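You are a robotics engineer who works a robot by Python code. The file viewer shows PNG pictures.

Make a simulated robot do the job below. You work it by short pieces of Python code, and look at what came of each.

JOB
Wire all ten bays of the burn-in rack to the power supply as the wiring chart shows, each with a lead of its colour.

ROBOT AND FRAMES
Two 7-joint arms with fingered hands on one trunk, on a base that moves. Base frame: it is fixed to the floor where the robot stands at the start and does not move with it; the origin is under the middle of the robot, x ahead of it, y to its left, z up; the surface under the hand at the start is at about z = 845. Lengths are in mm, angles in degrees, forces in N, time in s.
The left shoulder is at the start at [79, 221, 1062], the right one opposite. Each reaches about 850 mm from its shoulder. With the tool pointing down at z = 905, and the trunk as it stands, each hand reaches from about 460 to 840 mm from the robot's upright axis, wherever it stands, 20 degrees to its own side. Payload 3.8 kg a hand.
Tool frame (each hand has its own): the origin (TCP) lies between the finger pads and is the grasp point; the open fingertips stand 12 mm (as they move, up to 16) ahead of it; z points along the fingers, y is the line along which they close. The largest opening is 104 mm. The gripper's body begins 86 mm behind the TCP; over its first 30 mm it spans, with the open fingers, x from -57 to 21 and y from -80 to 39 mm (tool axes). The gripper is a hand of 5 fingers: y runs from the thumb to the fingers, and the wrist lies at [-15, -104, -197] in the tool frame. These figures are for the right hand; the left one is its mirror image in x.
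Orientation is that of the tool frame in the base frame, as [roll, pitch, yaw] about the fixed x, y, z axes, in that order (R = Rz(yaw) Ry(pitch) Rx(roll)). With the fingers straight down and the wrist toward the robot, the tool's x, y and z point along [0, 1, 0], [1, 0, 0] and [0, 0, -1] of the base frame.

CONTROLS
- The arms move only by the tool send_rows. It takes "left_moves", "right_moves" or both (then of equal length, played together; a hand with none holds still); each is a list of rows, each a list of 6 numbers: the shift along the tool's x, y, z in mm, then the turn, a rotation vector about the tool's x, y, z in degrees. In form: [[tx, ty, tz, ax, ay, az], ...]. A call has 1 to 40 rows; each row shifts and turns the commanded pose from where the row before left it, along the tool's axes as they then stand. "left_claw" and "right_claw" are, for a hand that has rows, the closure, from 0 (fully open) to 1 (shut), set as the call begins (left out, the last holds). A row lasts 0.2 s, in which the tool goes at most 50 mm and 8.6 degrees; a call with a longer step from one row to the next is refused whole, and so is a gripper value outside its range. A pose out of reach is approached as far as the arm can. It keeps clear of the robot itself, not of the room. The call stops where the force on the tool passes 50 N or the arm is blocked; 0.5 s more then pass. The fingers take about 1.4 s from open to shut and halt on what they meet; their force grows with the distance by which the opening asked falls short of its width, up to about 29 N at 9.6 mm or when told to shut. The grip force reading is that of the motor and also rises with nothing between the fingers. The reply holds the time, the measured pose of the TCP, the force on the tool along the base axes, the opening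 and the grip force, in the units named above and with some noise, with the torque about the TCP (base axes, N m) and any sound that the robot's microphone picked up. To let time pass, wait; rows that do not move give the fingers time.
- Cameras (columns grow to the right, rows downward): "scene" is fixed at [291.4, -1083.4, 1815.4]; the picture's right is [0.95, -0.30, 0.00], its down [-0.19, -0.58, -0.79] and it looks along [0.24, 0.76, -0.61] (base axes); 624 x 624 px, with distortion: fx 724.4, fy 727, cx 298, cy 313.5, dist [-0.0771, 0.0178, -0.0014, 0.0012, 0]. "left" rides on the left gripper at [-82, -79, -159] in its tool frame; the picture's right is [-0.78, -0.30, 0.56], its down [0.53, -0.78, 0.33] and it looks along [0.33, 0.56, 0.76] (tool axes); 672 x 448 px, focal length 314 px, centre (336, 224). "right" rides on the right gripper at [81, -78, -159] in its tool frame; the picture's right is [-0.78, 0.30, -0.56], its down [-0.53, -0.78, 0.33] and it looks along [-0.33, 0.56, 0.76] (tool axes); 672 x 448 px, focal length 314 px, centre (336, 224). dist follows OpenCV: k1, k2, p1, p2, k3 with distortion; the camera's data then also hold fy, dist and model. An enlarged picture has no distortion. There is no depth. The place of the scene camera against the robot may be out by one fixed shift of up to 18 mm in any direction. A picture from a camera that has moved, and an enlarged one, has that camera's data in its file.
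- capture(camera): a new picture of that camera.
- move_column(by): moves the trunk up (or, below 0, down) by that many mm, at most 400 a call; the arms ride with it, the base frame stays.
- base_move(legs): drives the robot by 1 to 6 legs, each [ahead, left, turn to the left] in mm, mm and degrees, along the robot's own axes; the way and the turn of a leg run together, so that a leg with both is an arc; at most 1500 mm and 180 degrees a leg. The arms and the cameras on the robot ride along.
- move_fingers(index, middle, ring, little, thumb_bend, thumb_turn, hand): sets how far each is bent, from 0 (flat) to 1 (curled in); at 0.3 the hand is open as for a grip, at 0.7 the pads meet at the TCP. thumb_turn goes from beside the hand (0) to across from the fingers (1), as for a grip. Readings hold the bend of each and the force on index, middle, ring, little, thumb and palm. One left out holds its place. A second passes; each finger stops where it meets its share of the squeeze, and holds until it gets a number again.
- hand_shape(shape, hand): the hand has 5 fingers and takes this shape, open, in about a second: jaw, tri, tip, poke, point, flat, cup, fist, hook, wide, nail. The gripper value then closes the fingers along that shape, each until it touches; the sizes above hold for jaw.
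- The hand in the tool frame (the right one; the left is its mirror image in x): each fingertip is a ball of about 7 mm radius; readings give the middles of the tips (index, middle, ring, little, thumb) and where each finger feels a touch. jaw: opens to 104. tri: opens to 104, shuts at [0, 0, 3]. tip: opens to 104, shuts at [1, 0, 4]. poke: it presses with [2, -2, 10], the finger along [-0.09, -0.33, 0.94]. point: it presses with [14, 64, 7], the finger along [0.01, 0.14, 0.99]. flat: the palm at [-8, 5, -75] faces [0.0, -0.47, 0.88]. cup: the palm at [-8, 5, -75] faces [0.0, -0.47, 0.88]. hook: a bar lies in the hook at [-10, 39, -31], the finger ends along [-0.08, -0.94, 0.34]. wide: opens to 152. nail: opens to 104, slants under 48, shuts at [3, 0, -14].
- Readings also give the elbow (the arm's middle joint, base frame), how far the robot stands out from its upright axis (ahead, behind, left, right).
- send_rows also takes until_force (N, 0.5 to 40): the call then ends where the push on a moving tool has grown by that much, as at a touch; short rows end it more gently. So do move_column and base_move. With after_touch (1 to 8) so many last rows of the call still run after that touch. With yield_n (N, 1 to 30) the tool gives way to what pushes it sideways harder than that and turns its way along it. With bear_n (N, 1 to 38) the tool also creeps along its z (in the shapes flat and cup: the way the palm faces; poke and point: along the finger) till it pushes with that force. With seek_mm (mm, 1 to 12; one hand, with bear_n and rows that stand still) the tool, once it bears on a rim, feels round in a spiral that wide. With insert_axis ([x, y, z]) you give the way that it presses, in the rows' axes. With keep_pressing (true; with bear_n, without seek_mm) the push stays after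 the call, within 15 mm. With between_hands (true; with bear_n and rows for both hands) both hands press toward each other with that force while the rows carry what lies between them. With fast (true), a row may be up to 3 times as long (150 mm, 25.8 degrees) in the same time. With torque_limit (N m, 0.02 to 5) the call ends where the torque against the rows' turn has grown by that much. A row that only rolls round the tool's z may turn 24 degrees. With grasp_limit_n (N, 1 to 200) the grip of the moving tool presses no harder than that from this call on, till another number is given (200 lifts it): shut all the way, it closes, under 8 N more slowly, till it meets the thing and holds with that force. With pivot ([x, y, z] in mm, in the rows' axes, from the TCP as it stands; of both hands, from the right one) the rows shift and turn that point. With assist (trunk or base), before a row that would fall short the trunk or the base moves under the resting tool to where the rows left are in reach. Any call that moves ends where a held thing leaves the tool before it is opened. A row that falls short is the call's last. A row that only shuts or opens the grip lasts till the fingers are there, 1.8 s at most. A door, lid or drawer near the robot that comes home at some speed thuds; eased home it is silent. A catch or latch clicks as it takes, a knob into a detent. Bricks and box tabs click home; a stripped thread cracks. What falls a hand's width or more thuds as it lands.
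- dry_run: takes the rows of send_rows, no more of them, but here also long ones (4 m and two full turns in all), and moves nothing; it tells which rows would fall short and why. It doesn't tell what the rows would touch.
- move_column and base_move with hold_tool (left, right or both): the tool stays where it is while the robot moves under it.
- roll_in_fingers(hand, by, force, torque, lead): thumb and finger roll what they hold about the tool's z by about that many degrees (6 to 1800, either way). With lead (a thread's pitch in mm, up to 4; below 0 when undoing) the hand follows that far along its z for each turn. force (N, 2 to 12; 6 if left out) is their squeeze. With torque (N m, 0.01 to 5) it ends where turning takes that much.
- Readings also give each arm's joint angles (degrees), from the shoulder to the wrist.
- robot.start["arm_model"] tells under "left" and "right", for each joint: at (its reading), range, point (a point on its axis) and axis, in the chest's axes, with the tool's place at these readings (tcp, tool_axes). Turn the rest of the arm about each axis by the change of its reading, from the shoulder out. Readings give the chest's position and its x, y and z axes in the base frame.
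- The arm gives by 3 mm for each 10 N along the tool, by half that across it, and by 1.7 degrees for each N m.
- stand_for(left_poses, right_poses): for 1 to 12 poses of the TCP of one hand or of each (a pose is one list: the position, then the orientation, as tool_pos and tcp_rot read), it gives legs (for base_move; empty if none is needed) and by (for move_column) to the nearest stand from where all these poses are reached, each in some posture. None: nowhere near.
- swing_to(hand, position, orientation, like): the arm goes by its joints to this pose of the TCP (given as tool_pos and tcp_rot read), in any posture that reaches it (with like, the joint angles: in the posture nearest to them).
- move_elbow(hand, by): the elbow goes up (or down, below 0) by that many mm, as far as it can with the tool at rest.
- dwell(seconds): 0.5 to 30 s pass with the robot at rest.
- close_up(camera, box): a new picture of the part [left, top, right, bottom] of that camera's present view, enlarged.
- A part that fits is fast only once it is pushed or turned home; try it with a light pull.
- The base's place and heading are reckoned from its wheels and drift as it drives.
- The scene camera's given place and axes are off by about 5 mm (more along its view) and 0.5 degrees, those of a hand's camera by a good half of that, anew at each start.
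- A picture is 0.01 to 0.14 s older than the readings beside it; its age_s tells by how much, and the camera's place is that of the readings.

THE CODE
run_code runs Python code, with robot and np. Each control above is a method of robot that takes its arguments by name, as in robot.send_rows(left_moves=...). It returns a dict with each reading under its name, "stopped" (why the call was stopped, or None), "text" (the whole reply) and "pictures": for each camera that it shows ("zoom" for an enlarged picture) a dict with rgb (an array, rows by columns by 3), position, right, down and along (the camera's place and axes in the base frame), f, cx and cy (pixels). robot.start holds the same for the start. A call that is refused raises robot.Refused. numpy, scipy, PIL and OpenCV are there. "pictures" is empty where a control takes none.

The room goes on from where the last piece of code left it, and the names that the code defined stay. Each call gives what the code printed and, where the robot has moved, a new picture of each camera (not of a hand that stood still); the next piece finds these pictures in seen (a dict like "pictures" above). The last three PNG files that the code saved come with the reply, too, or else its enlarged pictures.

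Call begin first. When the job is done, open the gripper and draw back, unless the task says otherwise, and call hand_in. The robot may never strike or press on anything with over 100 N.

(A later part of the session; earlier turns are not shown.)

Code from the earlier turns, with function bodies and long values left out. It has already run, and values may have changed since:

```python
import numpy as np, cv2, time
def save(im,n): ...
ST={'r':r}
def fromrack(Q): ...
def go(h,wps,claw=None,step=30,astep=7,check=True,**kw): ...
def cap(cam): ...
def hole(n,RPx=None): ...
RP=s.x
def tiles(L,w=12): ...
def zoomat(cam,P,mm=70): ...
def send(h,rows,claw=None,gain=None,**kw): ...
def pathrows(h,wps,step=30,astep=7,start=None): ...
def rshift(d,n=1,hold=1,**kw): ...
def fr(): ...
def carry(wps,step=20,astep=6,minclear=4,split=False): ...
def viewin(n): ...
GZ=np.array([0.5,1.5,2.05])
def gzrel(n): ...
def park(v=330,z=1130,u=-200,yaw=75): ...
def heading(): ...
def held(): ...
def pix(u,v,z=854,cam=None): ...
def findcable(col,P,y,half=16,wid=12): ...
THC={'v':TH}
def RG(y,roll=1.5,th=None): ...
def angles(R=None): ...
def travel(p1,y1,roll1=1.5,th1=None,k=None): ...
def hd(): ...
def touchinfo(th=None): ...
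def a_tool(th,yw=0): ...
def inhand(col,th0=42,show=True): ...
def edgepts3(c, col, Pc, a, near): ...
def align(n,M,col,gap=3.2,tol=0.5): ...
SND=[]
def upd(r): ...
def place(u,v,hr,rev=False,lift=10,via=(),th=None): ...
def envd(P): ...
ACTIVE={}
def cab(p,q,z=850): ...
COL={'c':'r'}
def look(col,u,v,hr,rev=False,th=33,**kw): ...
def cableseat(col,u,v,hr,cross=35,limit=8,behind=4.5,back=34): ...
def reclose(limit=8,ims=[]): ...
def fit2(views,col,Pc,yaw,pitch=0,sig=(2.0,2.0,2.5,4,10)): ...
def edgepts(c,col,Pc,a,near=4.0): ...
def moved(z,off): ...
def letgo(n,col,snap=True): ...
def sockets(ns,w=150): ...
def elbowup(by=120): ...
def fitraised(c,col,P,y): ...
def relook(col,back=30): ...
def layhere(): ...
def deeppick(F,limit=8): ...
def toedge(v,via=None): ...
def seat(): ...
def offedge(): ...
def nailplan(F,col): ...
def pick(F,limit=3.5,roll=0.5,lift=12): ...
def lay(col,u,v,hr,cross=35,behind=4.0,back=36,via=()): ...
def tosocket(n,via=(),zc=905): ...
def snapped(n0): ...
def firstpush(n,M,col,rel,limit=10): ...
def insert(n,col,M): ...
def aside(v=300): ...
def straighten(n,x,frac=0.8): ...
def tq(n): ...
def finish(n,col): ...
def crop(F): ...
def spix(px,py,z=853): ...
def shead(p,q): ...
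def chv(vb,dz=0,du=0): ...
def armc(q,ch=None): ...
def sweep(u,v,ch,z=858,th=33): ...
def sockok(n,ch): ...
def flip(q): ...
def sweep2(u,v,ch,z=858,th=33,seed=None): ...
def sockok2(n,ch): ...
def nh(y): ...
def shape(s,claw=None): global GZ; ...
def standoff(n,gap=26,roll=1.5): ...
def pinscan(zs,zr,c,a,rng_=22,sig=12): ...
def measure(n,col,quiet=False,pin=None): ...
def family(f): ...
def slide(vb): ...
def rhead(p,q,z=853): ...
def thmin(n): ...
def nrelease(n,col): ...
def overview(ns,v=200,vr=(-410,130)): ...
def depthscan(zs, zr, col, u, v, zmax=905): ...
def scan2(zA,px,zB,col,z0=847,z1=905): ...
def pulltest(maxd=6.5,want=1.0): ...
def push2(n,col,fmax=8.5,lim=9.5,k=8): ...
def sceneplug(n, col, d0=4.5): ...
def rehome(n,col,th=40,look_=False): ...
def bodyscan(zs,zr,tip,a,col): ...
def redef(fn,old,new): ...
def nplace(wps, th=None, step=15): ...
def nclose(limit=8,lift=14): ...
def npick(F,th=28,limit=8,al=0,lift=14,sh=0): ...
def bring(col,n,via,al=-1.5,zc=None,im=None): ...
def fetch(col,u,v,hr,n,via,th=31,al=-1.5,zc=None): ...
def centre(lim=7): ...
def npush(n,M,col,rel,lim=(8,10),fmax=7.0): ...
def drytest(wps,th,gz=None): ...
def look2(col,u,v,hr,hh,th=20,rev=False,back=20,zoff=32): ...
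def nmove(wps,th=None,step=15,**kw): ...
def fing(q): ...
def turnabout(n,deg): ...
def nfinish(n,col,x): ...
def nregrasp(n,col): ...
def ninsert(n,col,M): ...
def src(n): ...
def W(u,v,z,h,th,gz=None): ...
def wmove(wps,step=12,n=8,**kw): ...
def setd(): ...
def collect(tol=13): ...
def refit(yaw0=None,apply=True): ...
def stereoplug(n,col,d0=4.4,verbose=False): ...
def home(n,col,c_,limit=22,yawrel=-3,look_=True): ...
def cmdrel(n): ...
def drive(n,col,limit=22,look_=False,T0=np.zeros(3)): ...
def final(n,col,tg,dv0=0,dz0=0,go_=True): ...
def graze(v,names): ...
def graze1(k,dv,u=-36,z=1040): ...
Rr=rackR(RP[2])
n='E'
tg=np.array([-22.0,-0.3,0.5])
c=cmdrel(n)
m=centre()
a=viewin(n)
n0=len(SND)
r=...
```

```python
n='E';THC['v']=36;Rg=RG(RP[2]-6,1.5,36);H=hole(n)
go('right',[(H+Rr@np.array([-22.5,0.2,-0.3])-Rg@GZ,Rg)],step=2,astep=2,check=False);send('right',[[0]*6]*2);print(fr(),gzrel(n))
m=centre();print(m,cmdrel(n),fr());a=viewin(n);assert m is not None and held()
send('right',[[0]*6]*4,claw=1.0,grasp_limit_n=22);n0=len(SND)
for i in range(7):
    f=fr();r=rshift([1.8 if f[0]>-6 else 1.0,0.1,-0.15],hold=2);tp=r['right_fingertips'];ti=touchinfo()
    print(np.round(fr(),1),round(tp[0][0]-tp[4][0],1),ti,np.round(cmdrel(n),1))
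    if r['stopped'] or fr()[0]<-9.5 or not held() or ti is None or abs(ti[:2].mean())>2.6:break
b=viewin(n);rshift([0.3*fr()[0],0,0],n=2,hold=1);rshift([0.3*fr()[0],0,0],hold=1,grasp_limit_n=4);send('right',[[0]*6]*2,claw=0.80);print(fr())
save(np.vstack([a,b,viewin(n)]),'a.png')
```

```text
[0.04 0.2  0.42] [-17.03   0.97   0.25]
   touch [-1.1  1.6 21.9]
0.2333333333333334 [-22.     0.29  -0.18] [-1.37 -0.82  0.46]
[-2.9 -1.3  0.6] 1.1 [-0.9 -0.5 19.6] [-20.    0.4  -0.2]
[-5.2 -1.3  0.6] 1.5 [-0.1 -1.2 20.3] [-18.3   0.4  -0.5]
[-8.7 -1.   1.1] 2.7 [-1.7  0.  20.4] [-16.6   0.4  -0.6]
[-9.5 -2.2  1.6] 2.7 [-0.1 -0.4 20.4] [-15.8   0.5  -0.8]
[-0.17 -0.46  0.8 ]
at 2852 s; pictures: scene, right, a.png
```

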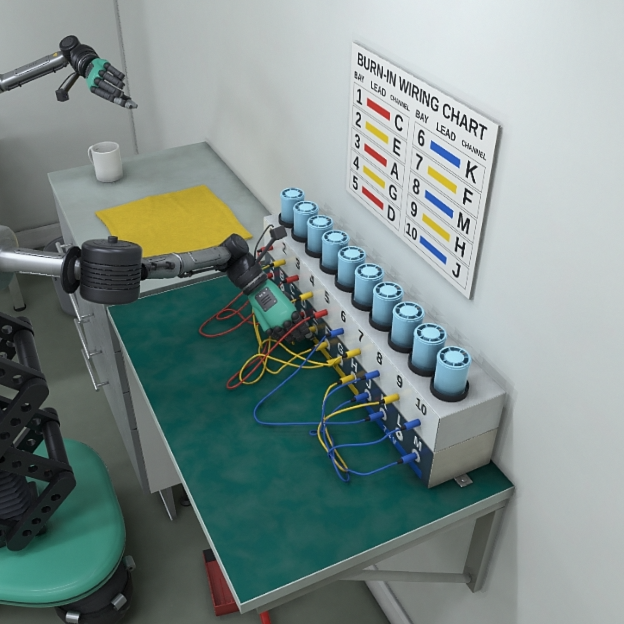

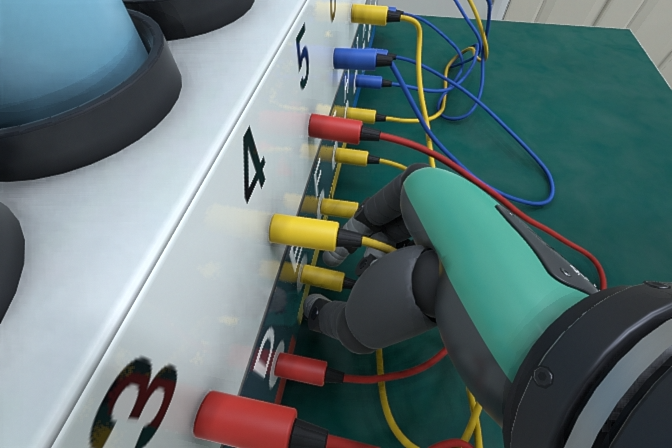

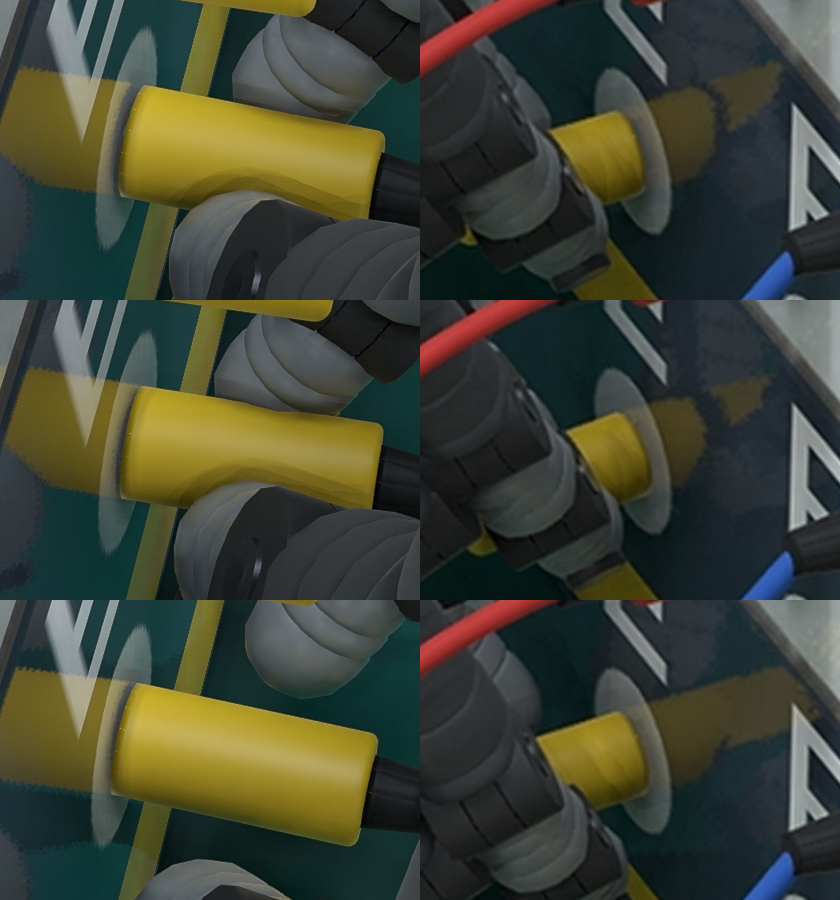

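```python
send('right',[[0]*6],claw=0.76)
for q in [(-26,83,902),(-48,86,912),(-70,88,918),(-100,90,925),(-130,92,935),(-170,95,960)]:
    r=send('right',pathrows('right',[W(*q,-3,33)],8,4),until_force=2.0);send('right',[[0]*6]*2);print(q,fr(),r['stopped'])
    if r['stopped'] or np.linalg.norm(fr())>1.8:break
save(zoomat('scene',fromrack([-110,80,905]),260)['rgb'],'b.png')
```

```text
(-26, 83, 902) [ 0.03  0.03 -0.18] None
(-48, 86, 912) [-0.12 -0.3  -0.07] None
(-70, 88, 918) [0.18 0.01 0.47] None
(-100, 90, 925) [ 0.02  0.24 -0.35] None
(-130, 92, 935) [-0.21 -0.32  0.19] None
(-170, 95, 960) [-0.36  0.36  0.22] None
at 2865 s; pictures: scene, right, b.png
```

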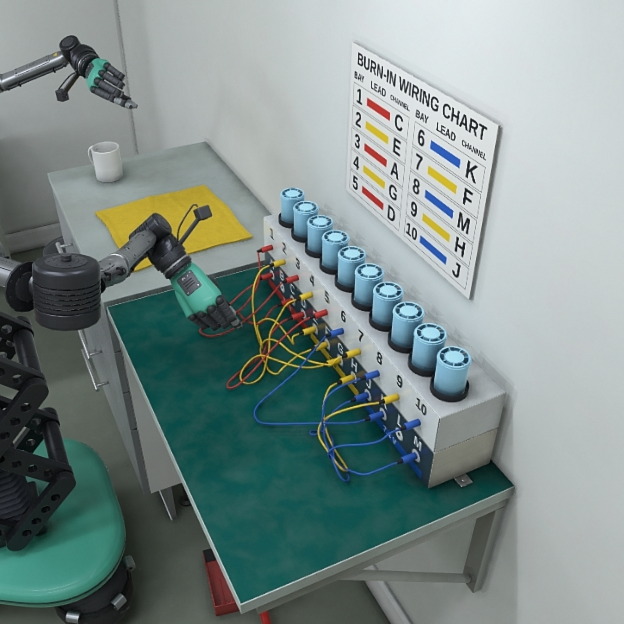

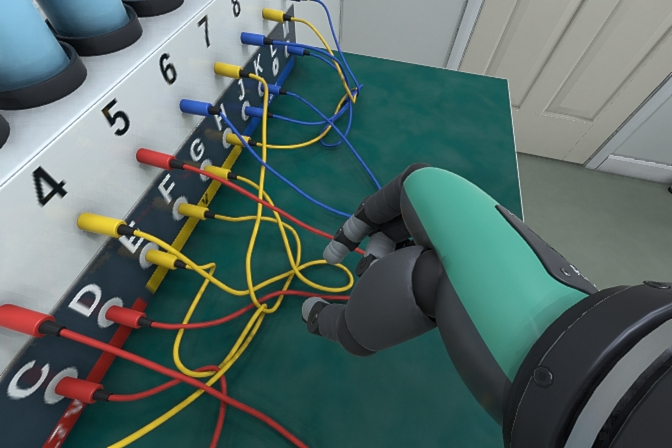

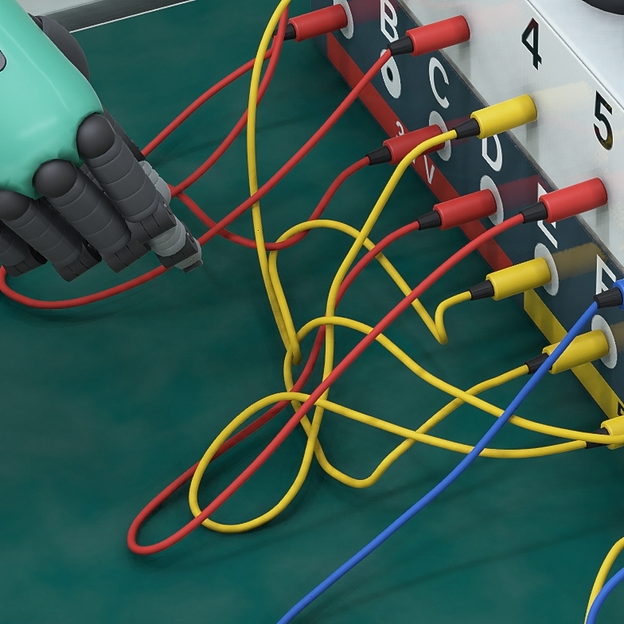

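```python
ACTIVE.pop('n',None);carry([W(-170,95,1045,-2,30)],step=35);T=[]
for k,dv in [('E',42),('F',35),('D',0),('4',20),('5',20),('K',-5)]: graze1(k,dv)
save(tiles(T,3),'a.png')
```

```text
at 2877 s; pictures: scene, right, a.png
```

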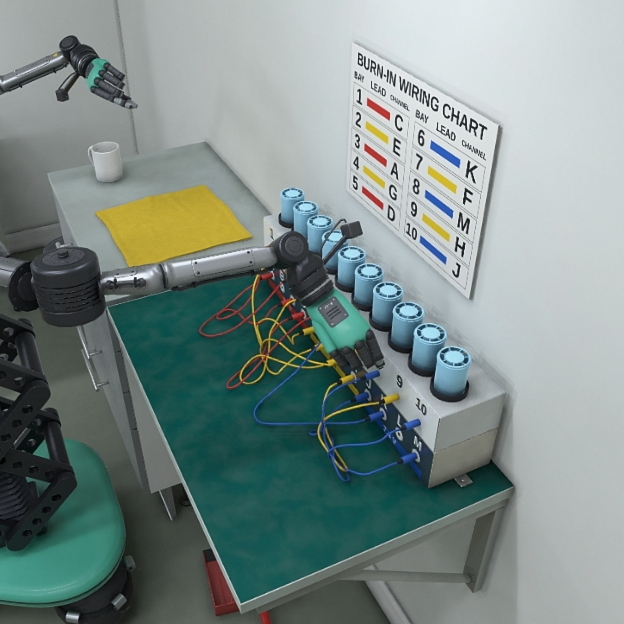

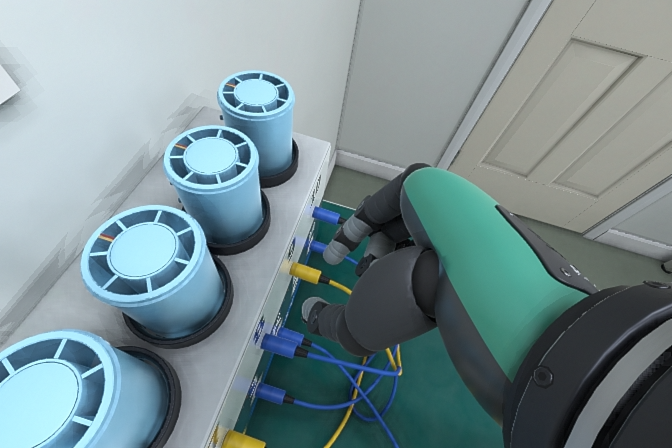

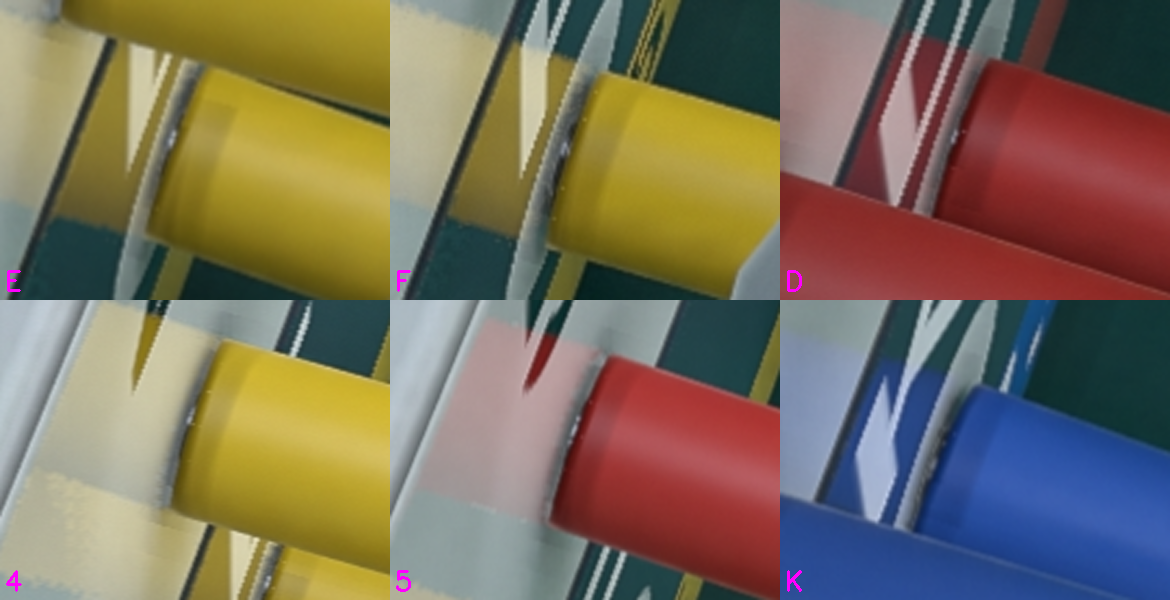

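```python
carry([W(-170,-150,1090,-2,33),W(-290,60,1160,-10,40)],step=35)
upd(robot.hand_shape(shape='jaw',hand='right'));send('right',[[0]*6]*3,claw=0.0)
upd(robot.hand_shape(shape='jaw',hand='left'));upd(robot.send_rows(left_moves=[[0]*6]*3,left_claw=0.0))
n0=len(SND);r=upd(robot.dwell(seconds=5));print(r['right_width'],r['left_width'],r['right_ft_force'],r['left_ft_force'],SND[n0:])
c=cap('scene');save(np.hstack([robot.start['pictures']['scene']['rgb'],c['rgb']]),'a.png')
save(sockets([str(i) for i in range(1,11)]+list('ACDEFGHJKM')),'b.png')
```

```text
97.0 96.3 [-0.3, 0.0, -0.6] [-0.9, 0.2, 0.1] []
at 2900 s; pictures: scene, right, left, a.png, b.png
```

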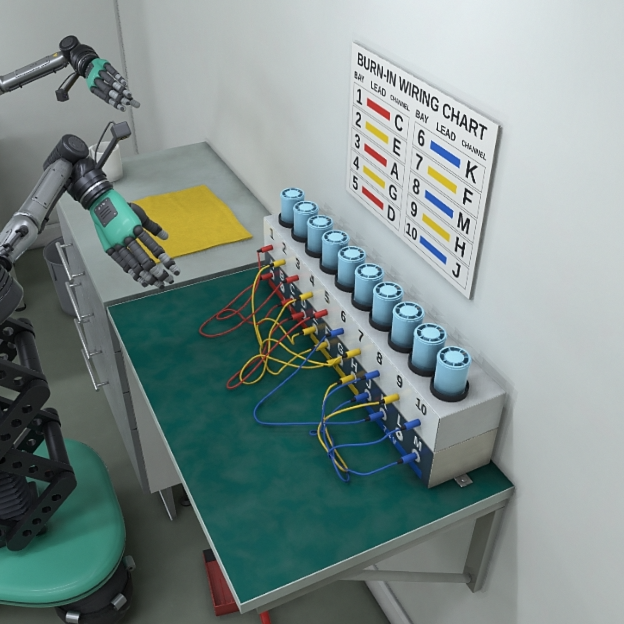

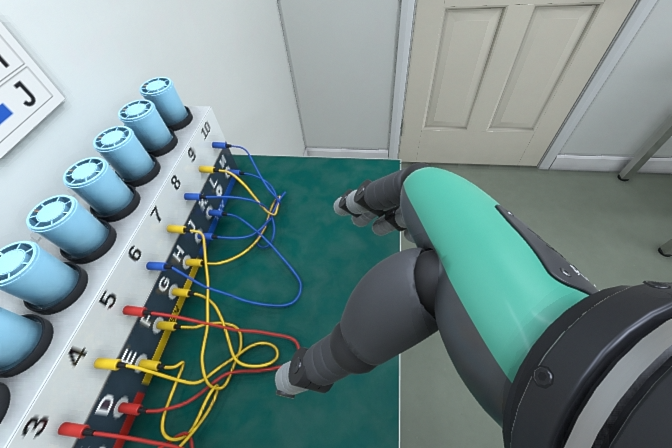

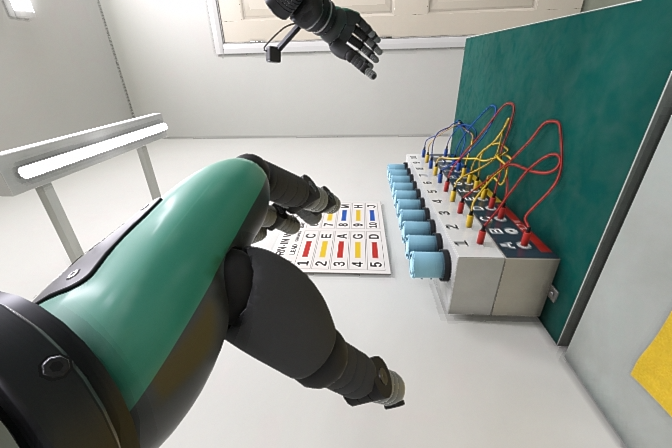

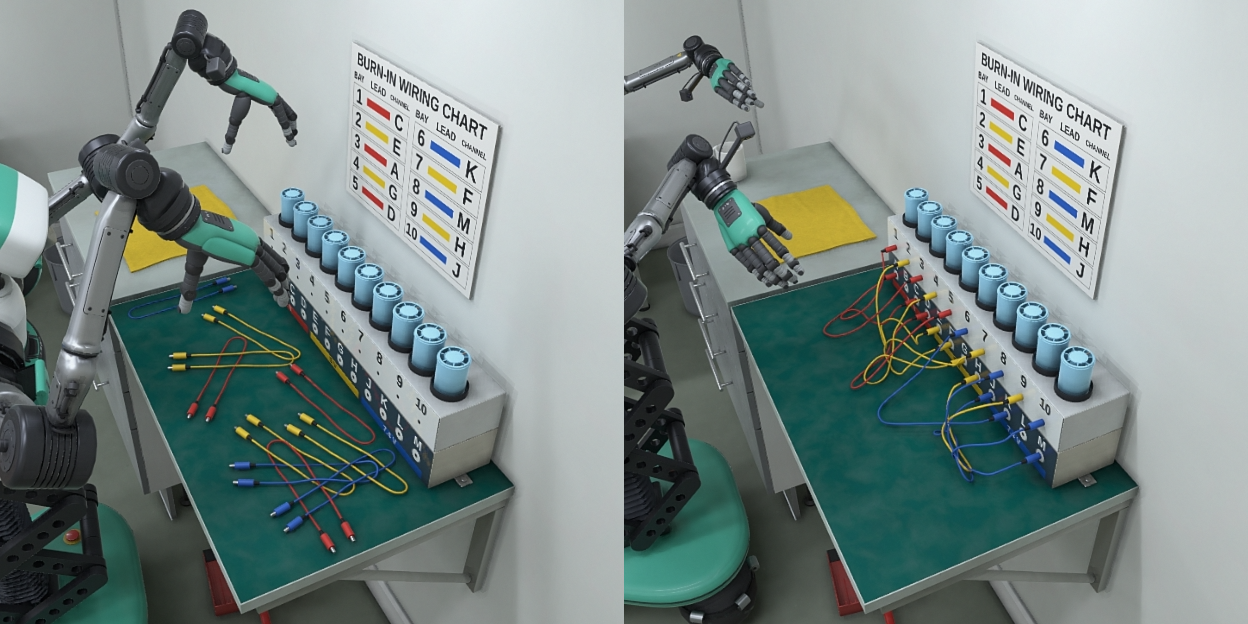

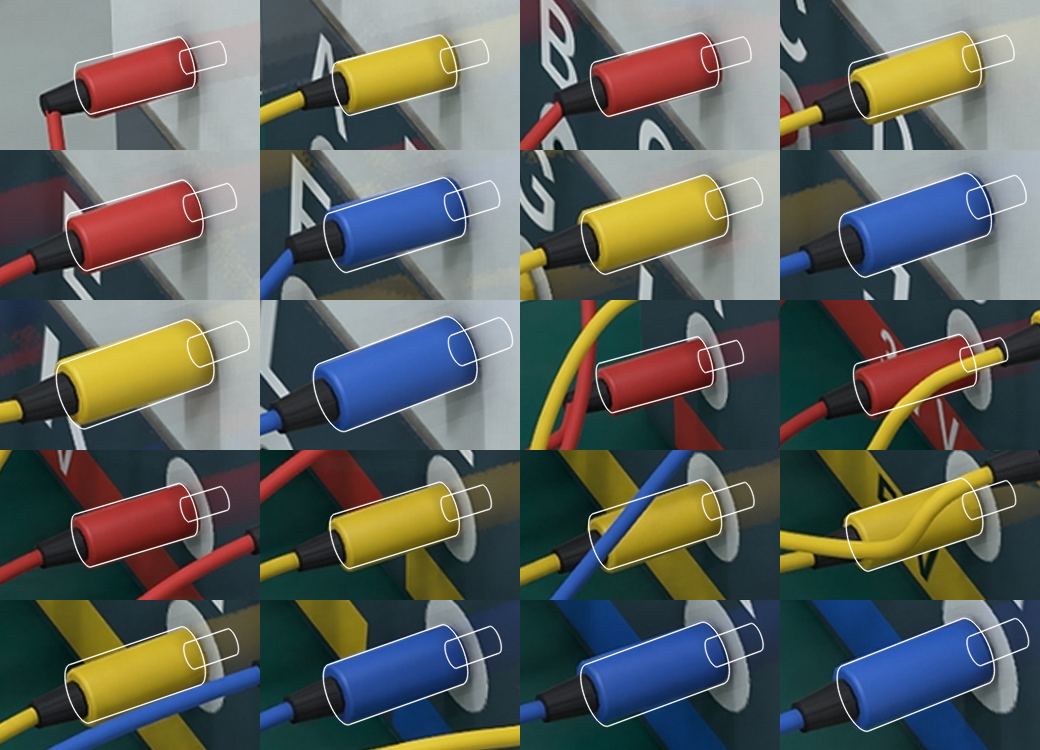

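Request:
hand_in()

```text
Handed in.
```

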